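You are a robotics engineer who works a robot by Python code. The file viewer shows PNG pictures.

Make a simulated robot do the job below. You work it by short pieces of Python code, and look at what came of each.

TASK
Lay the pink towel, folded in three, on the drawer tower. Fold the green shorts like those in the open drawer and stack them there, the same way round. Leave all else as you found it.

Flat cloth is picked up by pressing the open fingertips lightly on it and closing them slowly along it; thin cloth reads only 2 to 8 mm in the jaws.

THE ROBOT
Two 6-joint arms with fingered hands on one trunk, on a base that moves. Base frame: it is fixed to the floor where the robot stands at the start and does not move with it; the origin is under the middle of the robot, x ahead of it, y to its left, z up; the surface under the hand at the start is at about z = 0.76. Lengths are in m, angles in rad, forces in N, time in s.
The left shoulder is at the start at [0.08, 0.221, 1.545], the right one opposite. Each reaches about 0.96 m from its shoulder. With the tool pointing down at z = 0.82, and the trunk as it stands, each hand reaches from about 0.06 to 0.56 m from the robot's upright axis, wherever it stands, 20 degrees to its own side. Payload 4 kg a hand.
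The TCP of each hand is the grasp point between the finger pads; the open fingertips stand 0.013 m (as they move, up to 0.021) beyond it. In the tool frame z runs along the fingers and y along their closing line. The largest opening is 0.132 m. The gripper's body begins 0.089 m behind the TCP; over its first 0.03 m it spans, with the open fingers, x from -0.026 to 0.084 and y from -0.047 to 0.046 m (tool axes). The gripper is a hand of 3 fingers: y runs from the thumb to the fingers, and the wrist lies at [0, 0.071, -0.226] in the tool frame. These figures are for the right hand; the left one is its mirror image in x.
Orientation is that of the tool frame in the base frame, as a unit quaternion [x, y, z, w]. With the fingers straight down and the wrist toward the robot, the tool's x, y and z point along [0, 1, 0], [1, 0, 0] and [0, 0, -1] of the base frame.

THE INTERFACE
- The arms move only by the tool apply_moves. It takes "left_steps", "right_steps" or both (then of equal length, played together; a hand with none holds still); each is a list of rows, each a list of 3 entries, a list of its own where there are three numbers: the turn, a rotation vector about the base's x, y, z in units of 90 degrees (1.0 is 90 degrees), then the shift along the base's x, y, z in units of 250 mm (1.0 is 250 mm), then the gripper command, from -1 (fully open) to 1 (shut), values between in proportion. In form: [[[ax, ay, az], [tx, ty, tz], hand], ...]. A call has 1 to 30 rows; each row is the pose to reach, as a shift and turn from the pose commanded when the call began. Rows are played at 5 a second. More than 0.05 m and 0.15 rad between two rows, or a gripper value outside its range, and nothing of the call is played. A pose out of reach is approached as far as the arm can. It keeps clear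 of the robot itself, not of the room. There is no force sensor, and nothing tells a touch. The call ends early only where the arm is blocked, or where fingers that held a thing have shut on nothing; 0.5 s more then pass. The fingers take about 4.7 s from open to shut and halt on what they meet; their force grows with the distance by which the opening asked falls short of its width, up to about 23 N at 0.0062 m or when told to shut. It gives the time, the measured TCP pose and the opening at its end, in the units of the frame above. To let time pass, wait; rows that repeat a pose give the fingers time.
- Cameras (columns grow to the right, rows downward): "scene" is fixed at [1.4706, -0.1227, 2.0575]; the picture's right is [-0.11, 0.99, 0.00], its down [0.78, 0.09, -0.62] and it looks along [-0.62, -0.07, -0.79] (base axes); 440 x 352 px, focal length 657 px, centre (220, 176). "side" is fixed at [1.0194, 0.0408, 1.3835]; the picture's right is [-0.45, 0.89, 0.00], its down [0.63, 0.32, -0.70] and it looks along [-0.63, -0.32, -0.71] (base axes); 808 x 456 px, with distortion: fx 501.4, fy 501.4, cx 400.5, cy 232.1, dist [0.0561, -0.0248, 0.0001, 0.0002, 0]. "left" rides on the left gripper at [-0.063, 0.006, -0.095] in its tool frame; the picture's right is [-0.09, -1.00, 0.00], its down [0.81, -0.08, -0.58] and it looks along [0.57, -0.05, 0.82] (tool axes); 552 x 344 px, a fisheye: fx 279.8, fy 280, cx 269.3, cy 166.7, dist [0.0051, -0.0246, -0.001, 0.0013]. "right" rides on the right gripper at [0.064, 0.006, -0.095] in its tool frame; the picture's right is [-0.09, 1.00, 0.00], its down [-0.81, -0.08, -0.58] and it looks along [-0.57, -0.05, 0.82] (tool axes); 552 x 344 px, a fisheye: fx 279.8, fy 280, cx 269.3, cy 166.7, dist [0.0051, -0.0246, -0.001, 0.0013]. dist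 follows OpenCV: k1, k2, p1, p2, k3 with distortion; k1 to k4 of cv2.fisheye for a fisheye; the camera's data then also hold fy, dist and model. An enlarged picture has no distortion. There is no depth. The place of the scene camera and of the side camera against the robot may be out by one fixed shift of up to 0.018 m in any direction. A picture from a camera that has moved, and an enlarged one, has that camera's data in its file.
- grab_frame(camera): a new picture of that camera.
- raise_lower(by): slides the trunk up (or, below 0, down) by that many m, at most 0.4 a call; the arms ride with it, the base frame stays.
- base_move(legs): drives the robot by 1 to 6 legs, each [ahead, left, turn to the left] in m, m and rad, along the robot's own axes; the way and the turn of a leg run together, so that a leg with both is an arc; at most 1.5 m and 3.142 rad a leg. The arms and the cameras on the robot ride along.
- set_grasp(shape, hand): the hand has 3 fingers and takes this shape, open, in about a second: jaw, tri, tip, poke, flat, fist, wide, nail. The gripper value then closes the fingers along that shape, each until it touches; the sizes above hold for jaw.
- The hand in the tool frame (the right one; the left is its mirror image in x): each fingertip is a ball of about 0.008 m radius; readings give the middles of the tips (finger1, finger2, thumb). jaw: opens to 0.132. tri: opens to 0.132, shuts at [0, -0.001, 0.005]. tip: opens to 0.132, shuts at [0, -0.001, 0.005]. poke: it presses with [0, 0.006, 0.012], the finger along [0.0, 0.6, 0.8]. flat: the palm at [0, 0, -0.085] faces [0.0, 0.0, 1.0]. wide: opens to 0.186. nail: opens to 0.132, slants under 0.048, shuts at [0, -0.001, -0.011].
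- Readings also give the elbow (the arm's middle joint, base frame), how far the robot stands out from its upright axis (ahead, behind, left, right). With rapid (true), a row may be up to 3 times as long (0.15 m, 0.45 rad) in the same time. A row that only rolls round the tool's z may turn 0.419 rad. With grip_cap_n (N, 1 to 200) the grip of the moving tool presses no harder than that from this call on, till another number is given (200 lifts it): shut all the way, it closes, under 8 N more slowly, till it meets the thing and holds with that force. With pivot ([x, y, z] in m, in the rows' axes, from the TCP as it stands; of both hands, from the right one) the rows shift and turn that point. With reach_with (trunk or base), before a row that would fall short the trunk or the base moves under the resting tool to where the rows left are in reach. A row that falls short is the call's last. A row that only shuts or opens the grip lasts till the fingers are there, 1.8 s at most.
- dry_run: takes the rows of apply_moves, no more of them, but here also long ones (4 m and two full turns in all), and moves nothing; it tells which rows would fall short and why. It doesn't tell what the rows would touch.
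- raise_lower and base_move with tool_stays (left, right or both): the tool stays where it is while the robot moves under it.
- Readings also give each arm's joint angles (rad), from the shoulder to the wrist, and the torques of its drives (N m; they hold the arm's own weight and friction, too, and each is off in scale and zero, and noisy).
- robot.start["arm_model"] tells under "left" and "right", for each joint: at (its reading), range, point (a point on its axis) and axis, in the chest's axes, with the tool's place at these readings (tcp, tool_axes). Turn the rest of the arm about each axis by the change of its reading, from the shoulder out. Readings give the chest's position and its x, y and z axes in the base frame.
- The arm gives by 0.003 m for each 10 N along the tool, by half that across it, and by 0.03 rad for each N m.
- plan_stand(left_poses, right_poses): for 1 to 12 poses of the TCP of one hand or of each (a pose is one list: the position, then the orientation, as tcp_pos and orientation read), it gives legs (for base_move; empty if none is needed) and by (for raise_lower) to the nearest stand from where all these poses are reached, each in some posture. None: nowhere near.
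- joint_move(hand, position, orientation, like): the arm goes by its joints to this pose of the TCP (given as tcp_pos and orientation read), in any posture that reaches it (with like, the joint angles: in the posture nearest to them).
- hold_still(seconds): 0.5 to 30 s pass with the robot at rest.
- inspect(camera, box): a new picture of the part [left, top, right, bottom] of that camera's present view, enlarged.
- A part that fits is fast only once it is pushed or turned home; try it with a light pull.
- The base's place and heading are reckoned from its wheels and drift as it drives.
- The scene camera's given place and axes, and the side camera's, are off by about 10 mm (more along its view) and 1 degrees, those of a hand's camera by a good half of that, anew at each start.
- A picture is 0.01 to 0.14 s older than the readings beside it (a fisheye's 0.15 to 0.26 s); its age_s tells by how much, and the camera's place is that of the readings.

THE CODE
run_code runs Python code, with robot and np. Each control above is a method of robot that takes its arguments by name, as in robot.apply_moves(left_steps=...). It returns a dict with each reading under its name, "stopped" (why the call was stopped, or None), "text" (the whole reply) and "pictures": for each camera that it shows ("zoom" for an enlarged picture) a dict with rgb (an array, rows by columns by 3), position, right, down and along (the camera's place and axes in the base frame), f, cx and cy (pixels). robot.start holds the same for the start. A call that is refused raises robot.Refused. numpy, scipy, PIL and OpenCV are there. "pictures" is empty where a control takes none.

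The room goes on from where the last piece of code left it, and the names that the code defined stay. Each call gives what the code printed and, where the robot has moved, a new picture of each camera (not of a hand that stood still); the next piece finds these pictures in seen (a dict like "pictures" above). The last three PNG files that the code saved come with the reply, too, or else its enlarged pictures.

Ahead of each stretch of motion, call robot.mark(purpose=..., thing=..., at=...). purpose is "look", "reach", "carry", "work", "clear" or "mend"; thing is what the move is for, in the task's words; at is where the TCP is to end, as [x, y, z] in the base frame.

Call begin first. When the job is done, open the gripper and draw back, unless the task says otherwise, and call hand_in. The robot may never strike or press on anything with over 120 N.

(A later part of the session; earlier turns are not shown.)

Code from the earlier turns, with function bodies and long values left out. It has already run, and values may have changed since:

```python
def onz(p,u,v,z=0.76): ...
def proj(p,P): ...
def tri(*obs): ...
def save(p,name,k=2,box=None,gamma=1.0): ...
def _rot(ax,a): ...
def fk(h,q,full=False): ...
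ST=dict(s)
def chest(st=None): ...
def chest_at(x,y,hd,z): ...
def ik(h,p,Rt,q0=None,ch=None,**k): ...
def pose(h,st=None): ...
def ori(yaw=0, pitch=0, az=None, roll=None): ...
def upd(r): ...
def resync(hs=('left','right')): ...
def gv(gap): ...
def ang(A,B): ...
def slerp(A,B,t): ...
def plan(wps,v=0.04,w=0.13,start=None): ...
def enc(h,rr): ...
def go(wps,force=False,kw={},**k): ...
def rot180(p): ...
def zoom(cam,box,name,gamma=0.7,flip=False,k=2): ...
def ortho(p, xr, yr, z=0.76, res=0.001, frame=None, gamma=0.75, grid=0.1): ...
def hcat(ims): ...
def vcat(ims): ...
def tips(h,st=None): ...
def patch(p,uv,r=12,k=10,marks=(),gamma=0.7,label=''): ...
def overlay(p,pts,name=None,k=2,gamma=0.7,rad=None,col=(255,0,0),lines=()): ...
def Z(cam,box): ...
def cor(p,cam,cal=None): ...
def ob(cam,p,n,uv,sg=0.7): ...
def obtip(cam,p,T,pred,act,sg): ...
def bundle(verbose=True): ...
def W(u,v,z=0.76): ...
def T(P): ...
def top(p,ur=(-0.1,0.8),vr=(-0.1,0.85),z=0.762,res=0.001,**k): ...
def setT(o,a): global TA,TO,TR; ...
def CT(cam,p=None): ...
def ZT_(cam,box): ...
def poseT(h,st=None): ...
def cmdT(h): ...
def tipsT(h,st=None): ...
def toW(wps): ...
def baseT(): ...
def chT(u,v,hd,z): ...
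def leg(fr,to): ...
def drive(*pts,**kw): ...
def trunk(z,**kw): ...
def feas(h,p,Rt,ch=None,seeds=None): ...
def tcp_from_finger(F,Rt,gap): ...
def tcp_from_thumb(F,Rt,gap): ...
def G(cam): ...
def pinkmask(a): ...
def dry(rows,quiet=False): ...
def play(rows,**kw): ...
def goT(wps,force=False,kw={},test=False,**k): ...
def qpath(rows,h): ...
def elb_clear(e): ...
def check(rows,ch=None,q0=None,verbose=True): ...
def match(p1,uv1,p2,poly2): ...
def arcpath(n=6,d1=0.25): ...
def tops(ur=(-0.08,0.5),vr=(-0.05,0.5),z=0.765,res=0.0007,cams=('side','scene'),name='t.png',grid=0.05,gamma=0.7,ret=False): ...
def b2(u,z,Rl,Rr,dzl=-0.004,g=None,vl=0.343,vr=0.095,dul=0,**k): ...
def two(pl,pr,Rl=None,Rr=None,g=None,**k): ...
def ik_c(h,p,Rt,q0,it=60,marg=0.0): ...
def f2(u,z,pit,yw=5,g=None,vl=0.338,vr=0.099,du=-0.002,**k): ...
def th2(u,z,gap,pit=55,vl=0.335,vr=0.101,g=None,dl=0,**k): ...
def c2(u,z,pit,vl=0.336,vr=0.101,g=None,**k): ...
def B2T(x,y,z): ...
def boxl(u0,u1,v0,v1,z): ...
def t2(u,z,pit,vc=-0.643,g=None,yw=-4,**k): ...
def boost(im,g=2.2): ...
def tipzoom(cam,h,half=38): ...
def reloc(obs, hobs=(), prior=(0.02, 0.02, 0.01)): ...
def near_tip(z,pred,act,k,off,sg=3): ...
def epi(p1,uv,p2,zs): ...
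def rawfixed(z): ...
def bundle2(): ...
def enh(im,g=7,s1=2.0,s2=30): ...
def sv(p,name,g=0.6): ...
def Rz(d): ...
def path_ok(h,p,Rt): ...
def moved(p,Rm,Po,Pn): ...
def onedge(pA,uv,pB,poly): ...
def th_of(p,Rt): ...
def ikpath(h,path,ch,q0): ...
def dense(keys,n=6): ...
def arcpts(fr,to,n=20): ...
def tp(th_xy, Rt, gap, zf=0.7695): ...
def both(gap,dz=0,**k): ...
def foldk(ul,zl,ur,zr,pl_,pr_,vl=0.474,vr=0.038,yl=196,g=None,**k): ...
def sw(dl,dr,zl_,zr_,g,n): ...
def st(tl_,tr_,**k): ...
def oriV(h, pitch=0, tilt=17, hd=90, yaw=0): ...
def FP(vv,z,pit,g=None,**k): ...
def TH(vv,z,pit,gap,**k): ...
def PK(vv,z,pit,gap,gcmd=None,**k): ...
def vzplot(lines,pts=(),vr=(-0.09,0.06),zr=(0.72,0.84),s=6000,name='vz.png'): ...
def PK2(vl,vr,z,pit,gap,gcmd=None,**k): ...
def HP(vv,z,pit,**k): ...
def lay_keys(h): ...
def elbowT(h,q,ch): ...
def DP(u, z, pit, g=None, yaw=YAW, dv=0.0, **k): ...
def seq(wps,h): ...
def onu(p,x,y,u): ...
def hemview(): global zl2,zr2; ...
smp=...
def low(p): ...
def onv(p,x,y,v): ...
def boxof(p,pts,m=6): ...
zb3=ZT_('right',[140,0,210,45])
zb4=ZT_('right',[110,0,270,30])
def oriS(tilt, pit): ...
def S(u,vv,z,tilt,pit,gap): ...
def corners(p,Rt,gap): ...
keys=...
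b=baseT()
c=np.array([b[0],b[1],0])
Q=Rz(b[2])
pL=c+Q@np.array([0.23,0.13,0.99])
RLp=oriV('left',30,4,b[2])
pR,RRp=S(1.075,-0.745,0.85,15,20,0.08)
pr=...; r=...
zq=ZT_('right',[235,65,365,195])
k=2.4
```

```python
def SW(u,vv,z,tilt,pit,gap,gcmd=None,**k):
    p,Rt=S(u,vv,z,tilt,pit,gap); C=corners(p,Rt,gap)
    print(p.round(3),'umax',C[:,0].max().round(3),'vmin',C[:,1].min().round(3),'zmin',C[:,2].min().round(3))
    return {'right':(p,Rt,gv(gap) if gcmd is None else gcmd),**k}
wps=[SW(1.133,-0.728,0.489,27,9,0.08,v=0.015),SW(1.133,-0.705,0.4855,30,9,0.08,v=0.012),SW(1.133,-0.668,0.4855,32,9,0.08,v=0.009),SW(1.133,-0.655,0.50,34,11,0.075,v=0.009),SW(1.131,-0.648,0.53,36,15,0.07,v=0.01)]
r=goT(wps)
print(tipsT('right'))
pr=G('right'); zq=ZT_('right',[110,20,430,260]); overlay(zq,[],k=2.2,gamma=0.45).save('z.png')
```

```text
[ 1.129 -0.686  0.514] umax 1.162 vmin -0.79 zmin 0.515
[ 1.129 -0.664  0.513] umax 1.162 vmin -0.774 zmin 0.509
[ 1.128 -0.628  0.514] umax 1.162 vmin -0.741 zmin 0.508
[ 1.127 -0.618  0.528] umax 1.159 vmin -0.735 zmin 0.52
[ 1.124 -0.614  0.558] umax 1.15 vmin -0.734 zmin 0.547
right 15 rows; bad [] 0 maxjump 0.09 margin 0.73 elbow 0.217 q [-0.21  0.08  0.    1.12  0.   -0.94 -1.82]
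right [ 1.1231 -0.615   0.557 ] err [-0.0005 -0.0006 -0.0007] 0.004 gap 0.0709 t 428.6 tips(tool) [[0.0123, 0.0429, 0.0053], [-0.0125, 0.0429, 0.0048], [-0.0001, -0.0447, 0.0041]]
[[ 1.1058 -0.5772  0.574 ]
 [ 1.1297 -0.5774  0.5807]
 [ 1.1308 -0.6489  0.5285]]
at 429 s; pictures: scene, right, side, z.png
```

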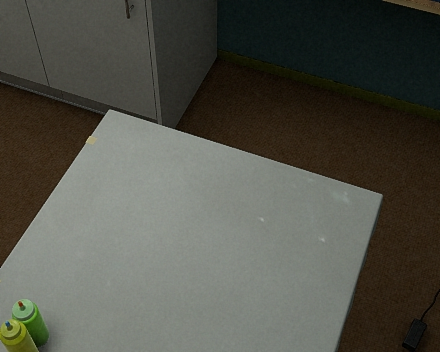

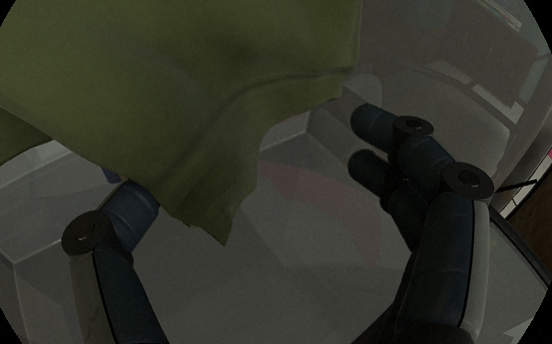

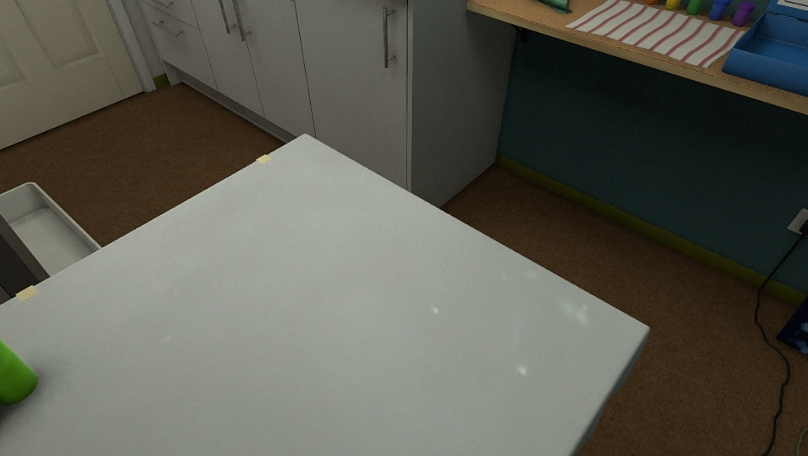

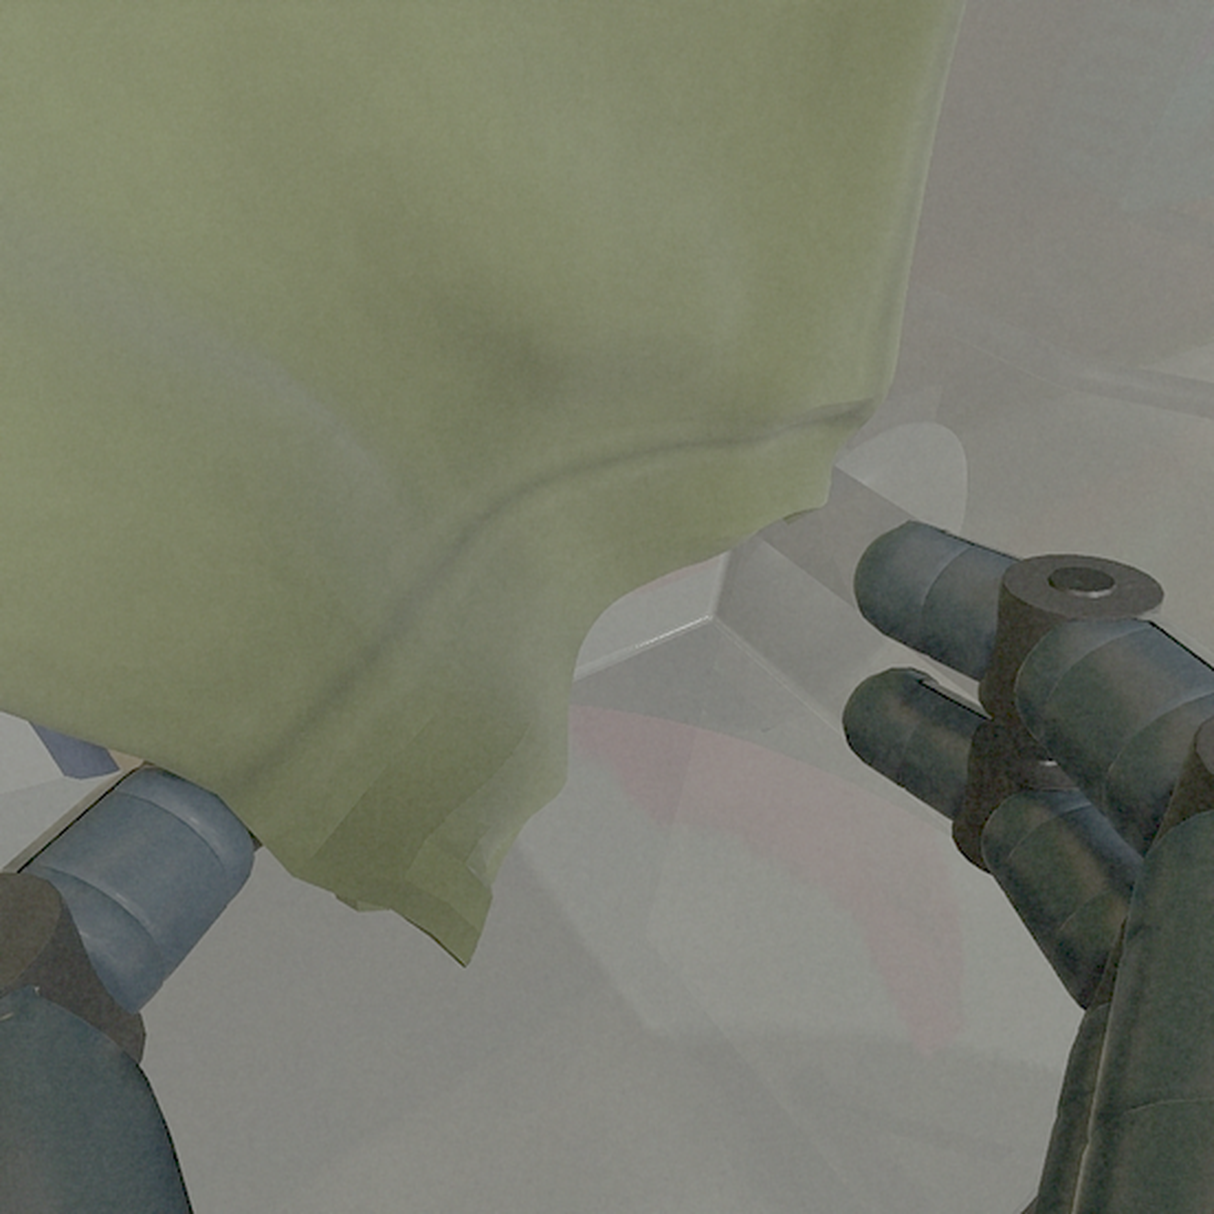

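```python
wps=[SW(1.134,-0.632,0.542,37,20,0.07,v=0.01),SW(1.156,-0.632,0.538,37,28,0.07,v=0.009),SW(1.156,-0.655,0.508,34,21,0.075,v=0.011),SW(1.149,-0.68,0.491,31,15,0.08,v=0.011),SW(1.143,-0.73,0.489,26,13,0.08,v=0.012),SW(1.128,-0.76,0.515,18,14,0.08,v=0.018)]
r=goT(wps)
pr=G('right'); overlay(pr,[],k=2.4,gamma=0.5).save('h.png')
zq=ZT_('right',[235,65,385,215]); overlay(zq,[],k=2,gamma=0.4).save('z.png')
```

```text
[ 1.124 -0.599  0.57 ] umax 1.145 vmin -0.72 zmin 0.556
[ 1.142 -0.599  0.564] umax 1.163 vmin -0.72 zmin 0.548
[ 1.146 -0.618  0.535] umax 1.166 vmin -0.735 zmin 0.524
[ 1.142 -0.64   0.518] umax 1.167 vmin -0.751 zmin 0.511
[ 1.137 -0.687  0.513] umax 1.164 vmin -0.79 zmin 0.514
[ 1.124 -0.714  0.533] umax 1.147 vmin -0.802 zmin 0.544
right 20 rows; bad [] 0 maxjump 0.09 margin 0.76 elbow 0.196 q [-0.14  0.13  0.    1.03 -0.39 -0.84 -1.64]
right [ 1.1238 -0.7152  0.5321] err [ 0.0002 -0.0007 -0.0008] 0.008 gap 0.0805 t 433.1 tips(tool) [[0.0113, 0.0486, 0.0052], [-0.0121, 0.048, 0.0052], [-0.0005, -0.0506, 0.0042]]
at 433 s; pictures: scene, right, side, h.png, z.png
```

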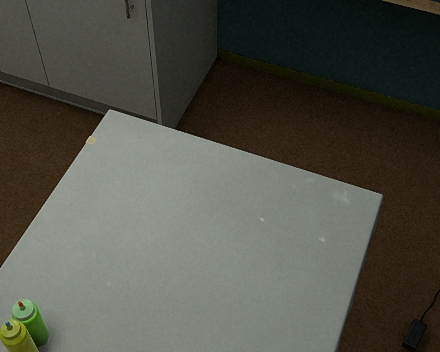

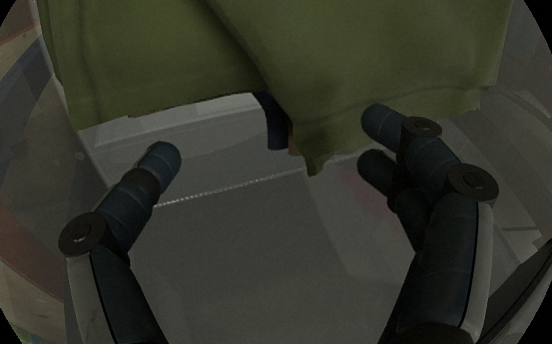

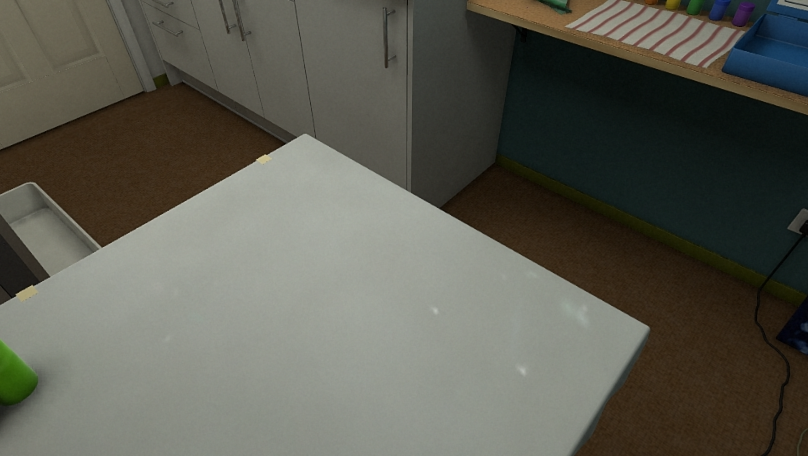

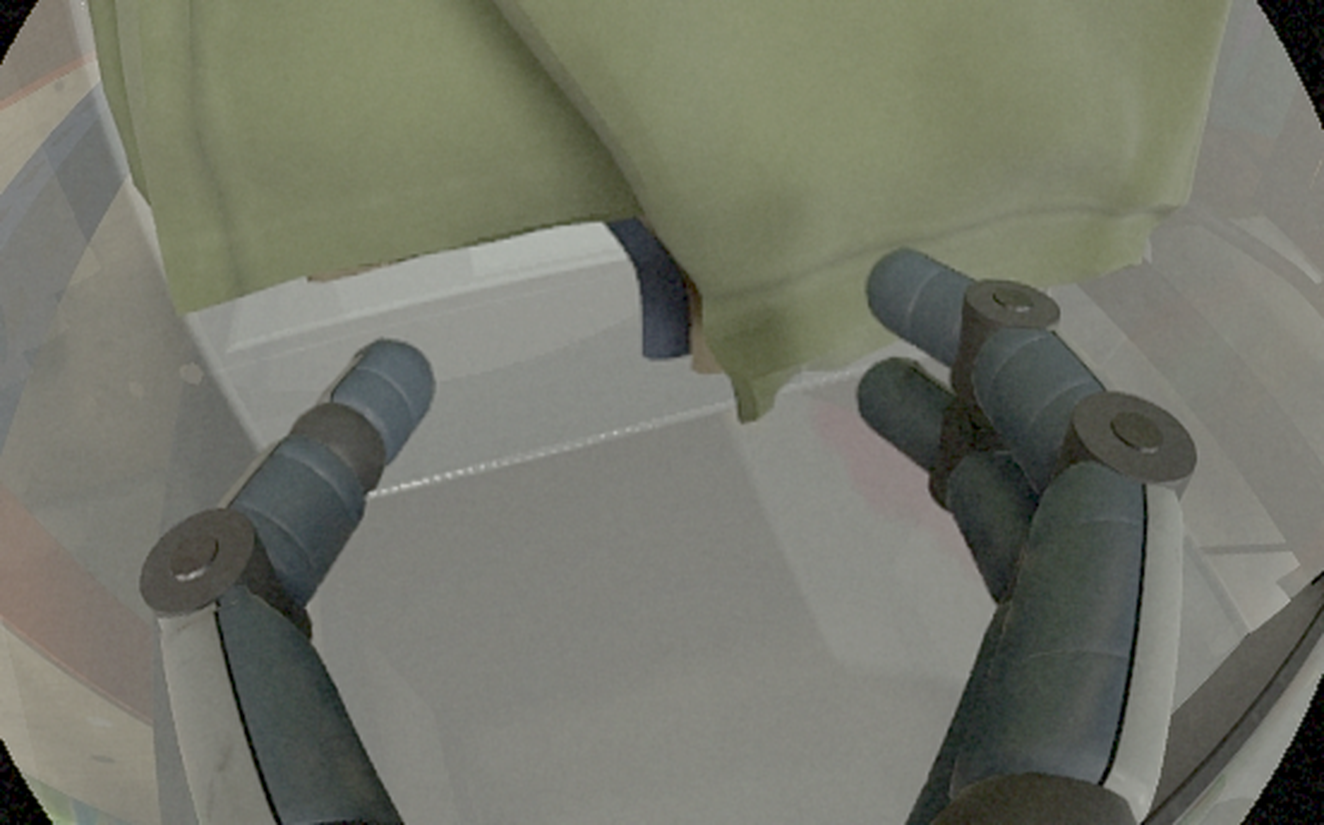

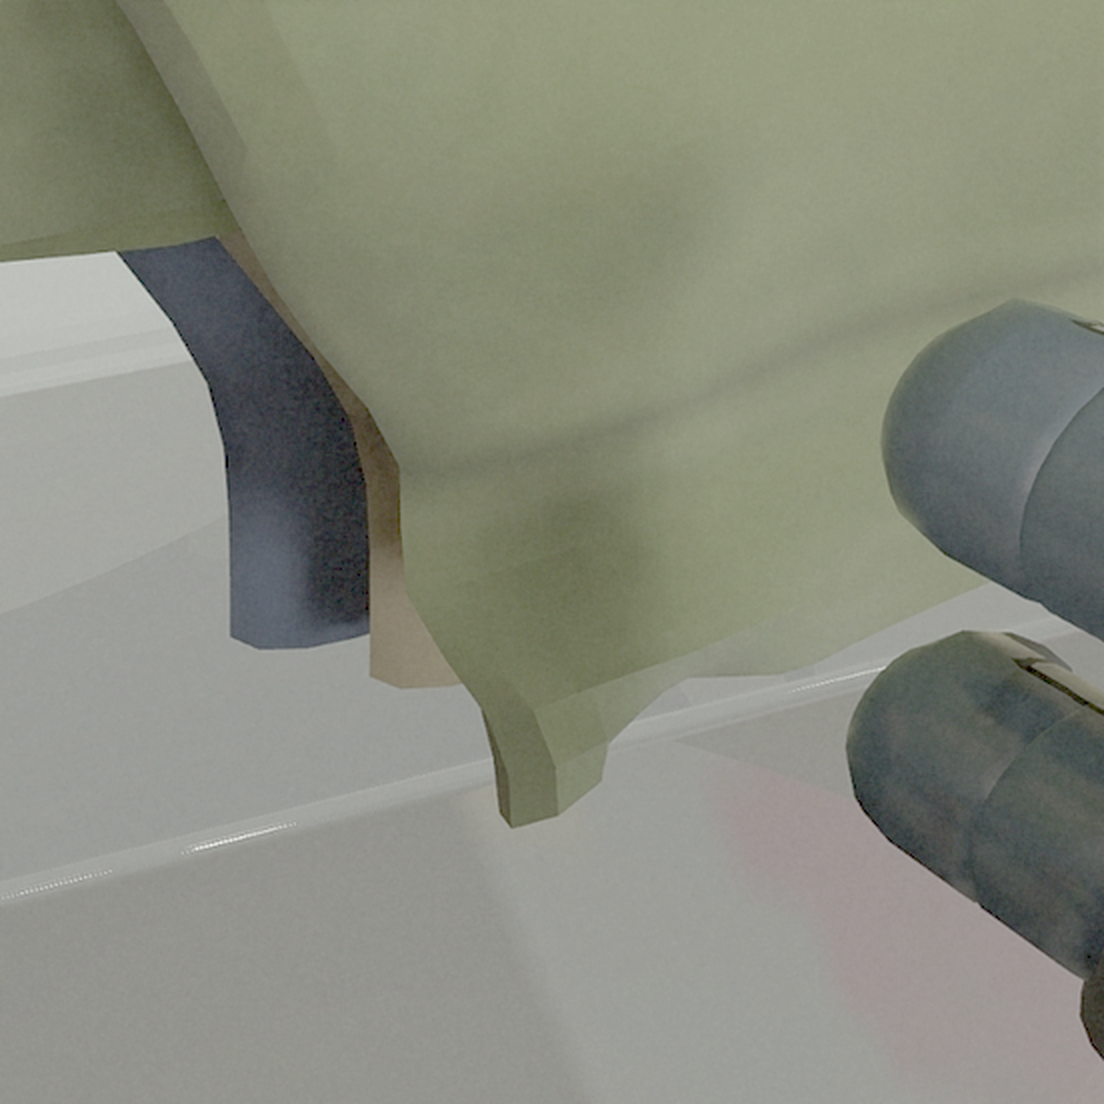

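```python
robot.mark(purpose='clear',thing='green shorts',at=W(1.075,-0.67,0.98).tolist())
r=goT([{'right':(np.array([1.10,-0.70,0.60]),oriS(14,16),None),'v':0.03},{'right':(np.array([1.075,-0.67,0.73]),oriS(10,18),-1.0),'n':7}])
if r is not None and not r.get('bad'):
    trunk(1.55)
pr=G('right'); overlay(pr,[],k=2.4,gamma=0.55,lines=smp).save('h.png')
bx=boxof(pr,[(1.08,-0.47,0.48),(1.21,-0.47,0.48),(1.08,-0.73,0.48),(1.21,-0.73,0.48)]); print(bx,pr['position'])
zq=ZT_('right',bx); overlay(zq,[],k=2,gamma=0.5).save('z.png')
zw=ZT_('right',boxof(pr,[(0.88,-0.46,0.48),(1.21,-0.46,0.48),(0.88,-0.82,0.48),(1.21,-0.82,0.48)]))
ortho(zw,(0.86,1.25),(-0.85,-0.44),0.49,0.0005,grid=0.05,gamma=0.55).save('o.png')
```

```text
right 10 rows; bad [] 0 maxjump 0.15 margin 0.6 elbow 0.146 q [-0.31 -0.21  0.    1.96 -0.48 -1.39 -1.64]
right [ 1.0747 -0.6702  0.73  ] err [-0.0003 -0.0002  0.    ] 0.005 gap 0.132 t 435.7 tips(tool) [[0.0122, 0.0734, 0.0049], [-0.0118, 0.0739, 0.0052], [-0.0005, -0.0762, 0.0046]]
chest [0.9031, -1.107, 1.5499] None
[np.float64(181.96650634424907), 0, np.float64(326.20812072333416), 30] [ 0.985  -0.6836  1.0513]
at 439 s; pictures: scene, right, left, side, h.png, z.png, o.png
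```

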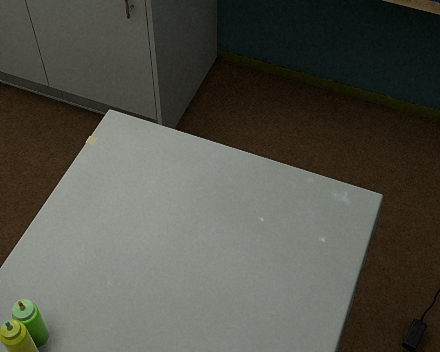

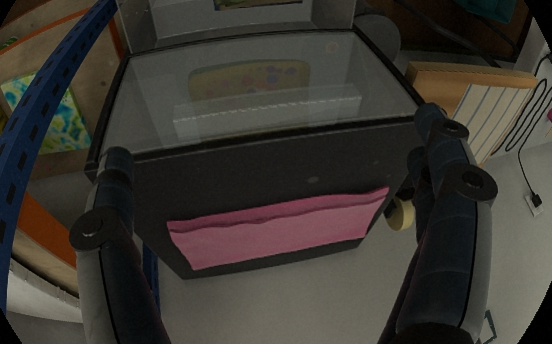

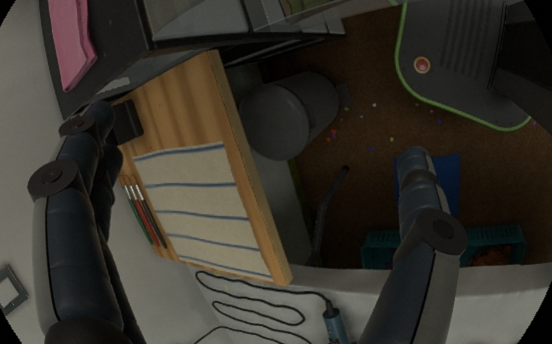

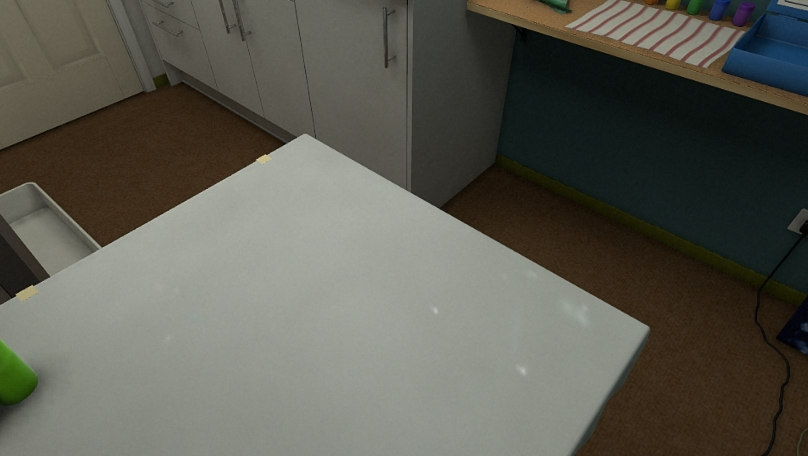

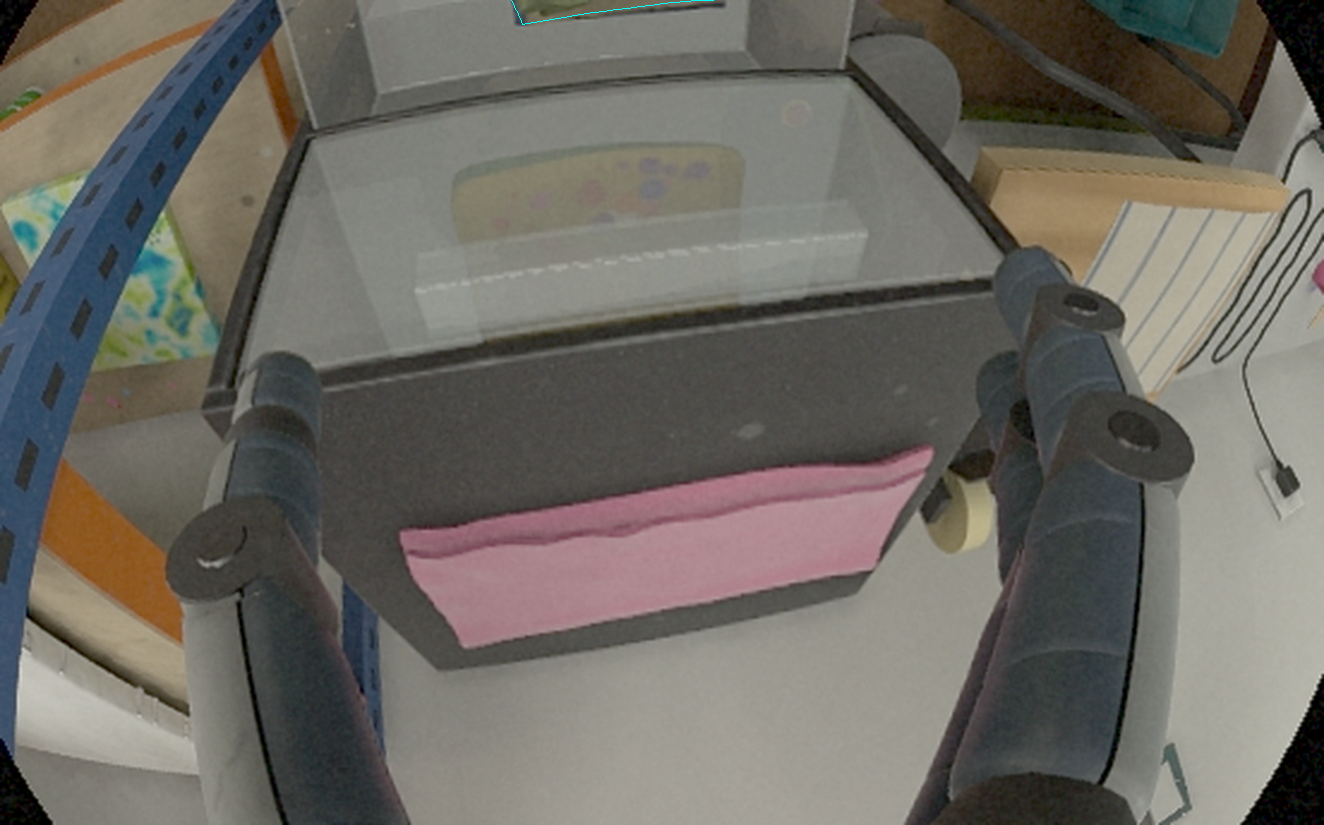

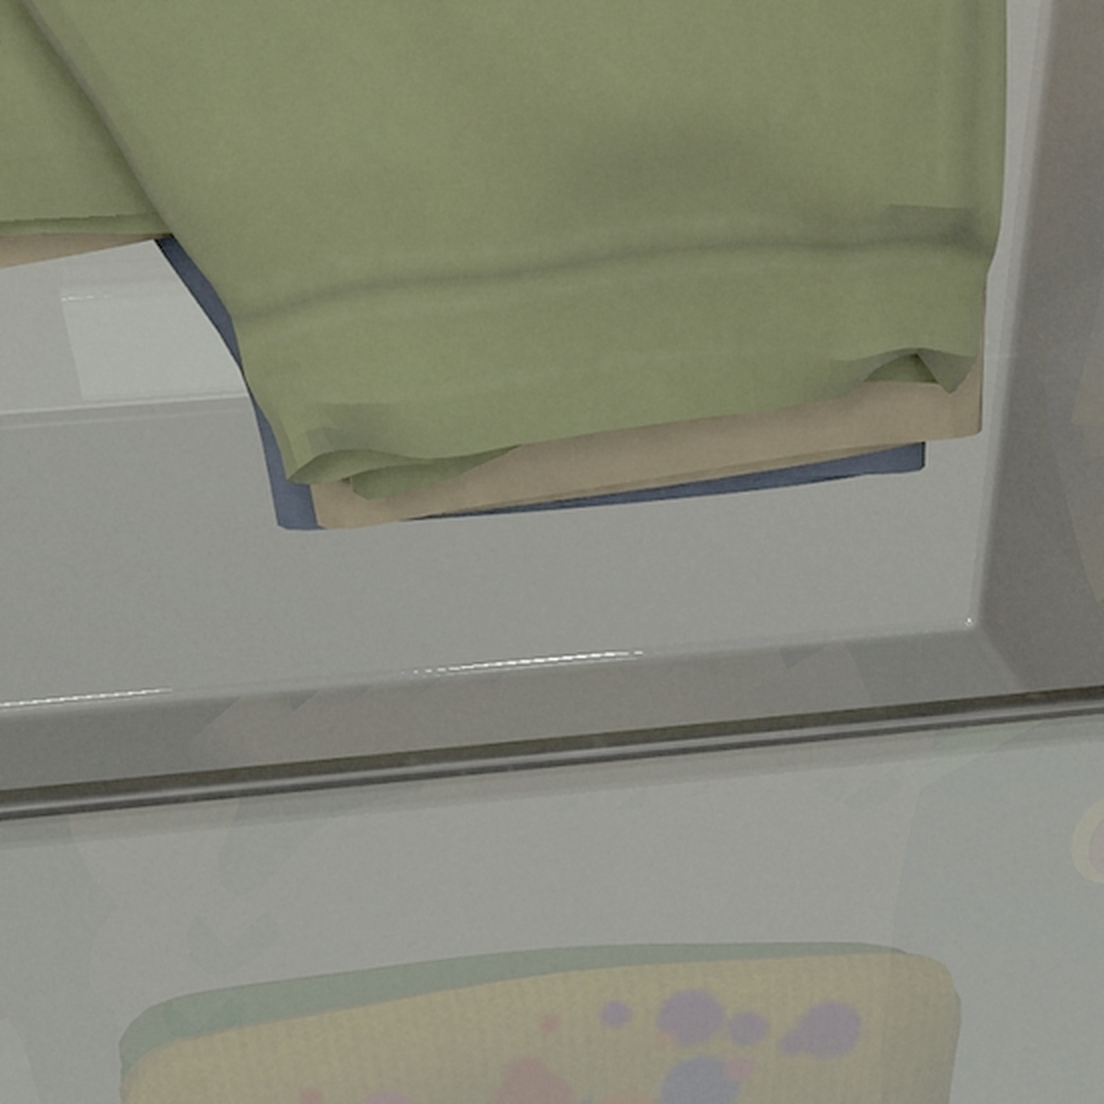

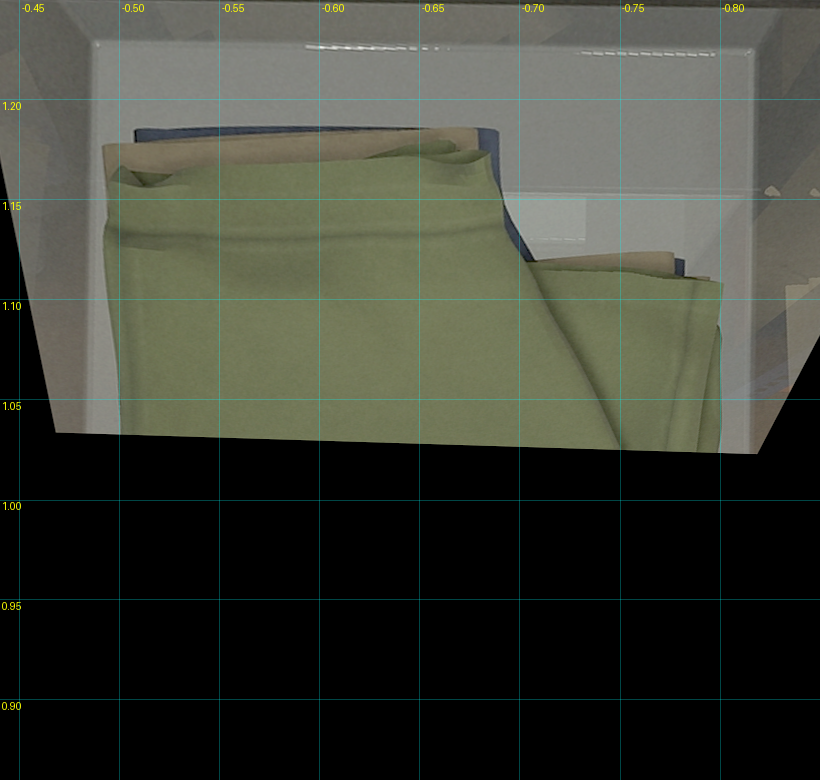

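```python
zw=ZT_('right',[110,0,400,12]); zl5=ZT_('left',[180,0,420,20]); zt=ZT_('right',[150,165,410,290])
hcat([overlay(zw,[],k=1.6,gamma=0.55,lines=smp),overlay(zl5,[],k=1.6,gamma=0.55,lines=smp)]).save('z.png')
ortho(zt,(1.15,1.62),(-0.87,-0.42),0.885,0.0006,grid=0.05,gamma=0.7).save('o.png')
print(ST['left_finger_gap'],ST['right_finger_gap'],poseT('left')[0],poseT('right')[0])
```

```text
0.1317 0.132 [ 0.9923 -0.3452  0.9909] [ 1.0754 -0.6703  0.978 ]
at 439 s; pictures: z.png, o.png
```

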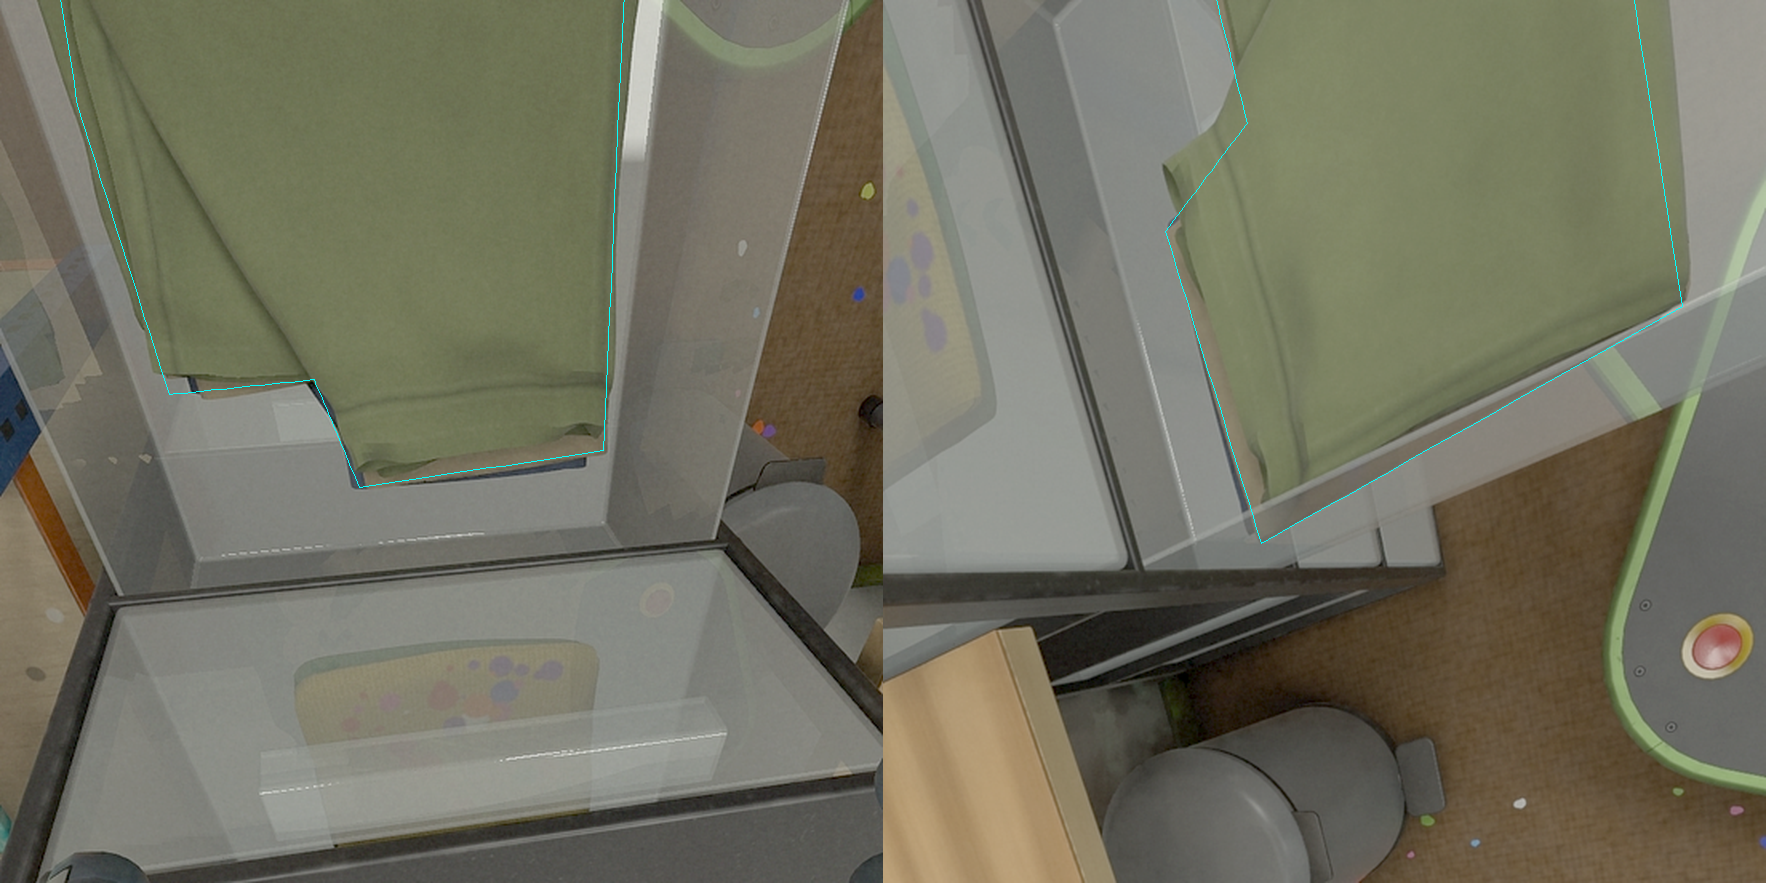

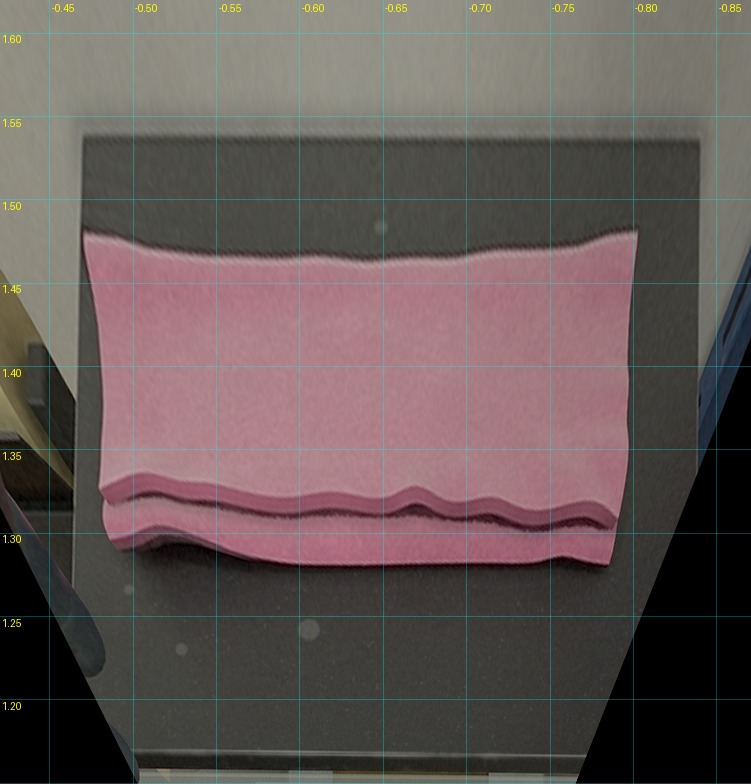

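Request:
hand_in()

```text
Handed in.
```

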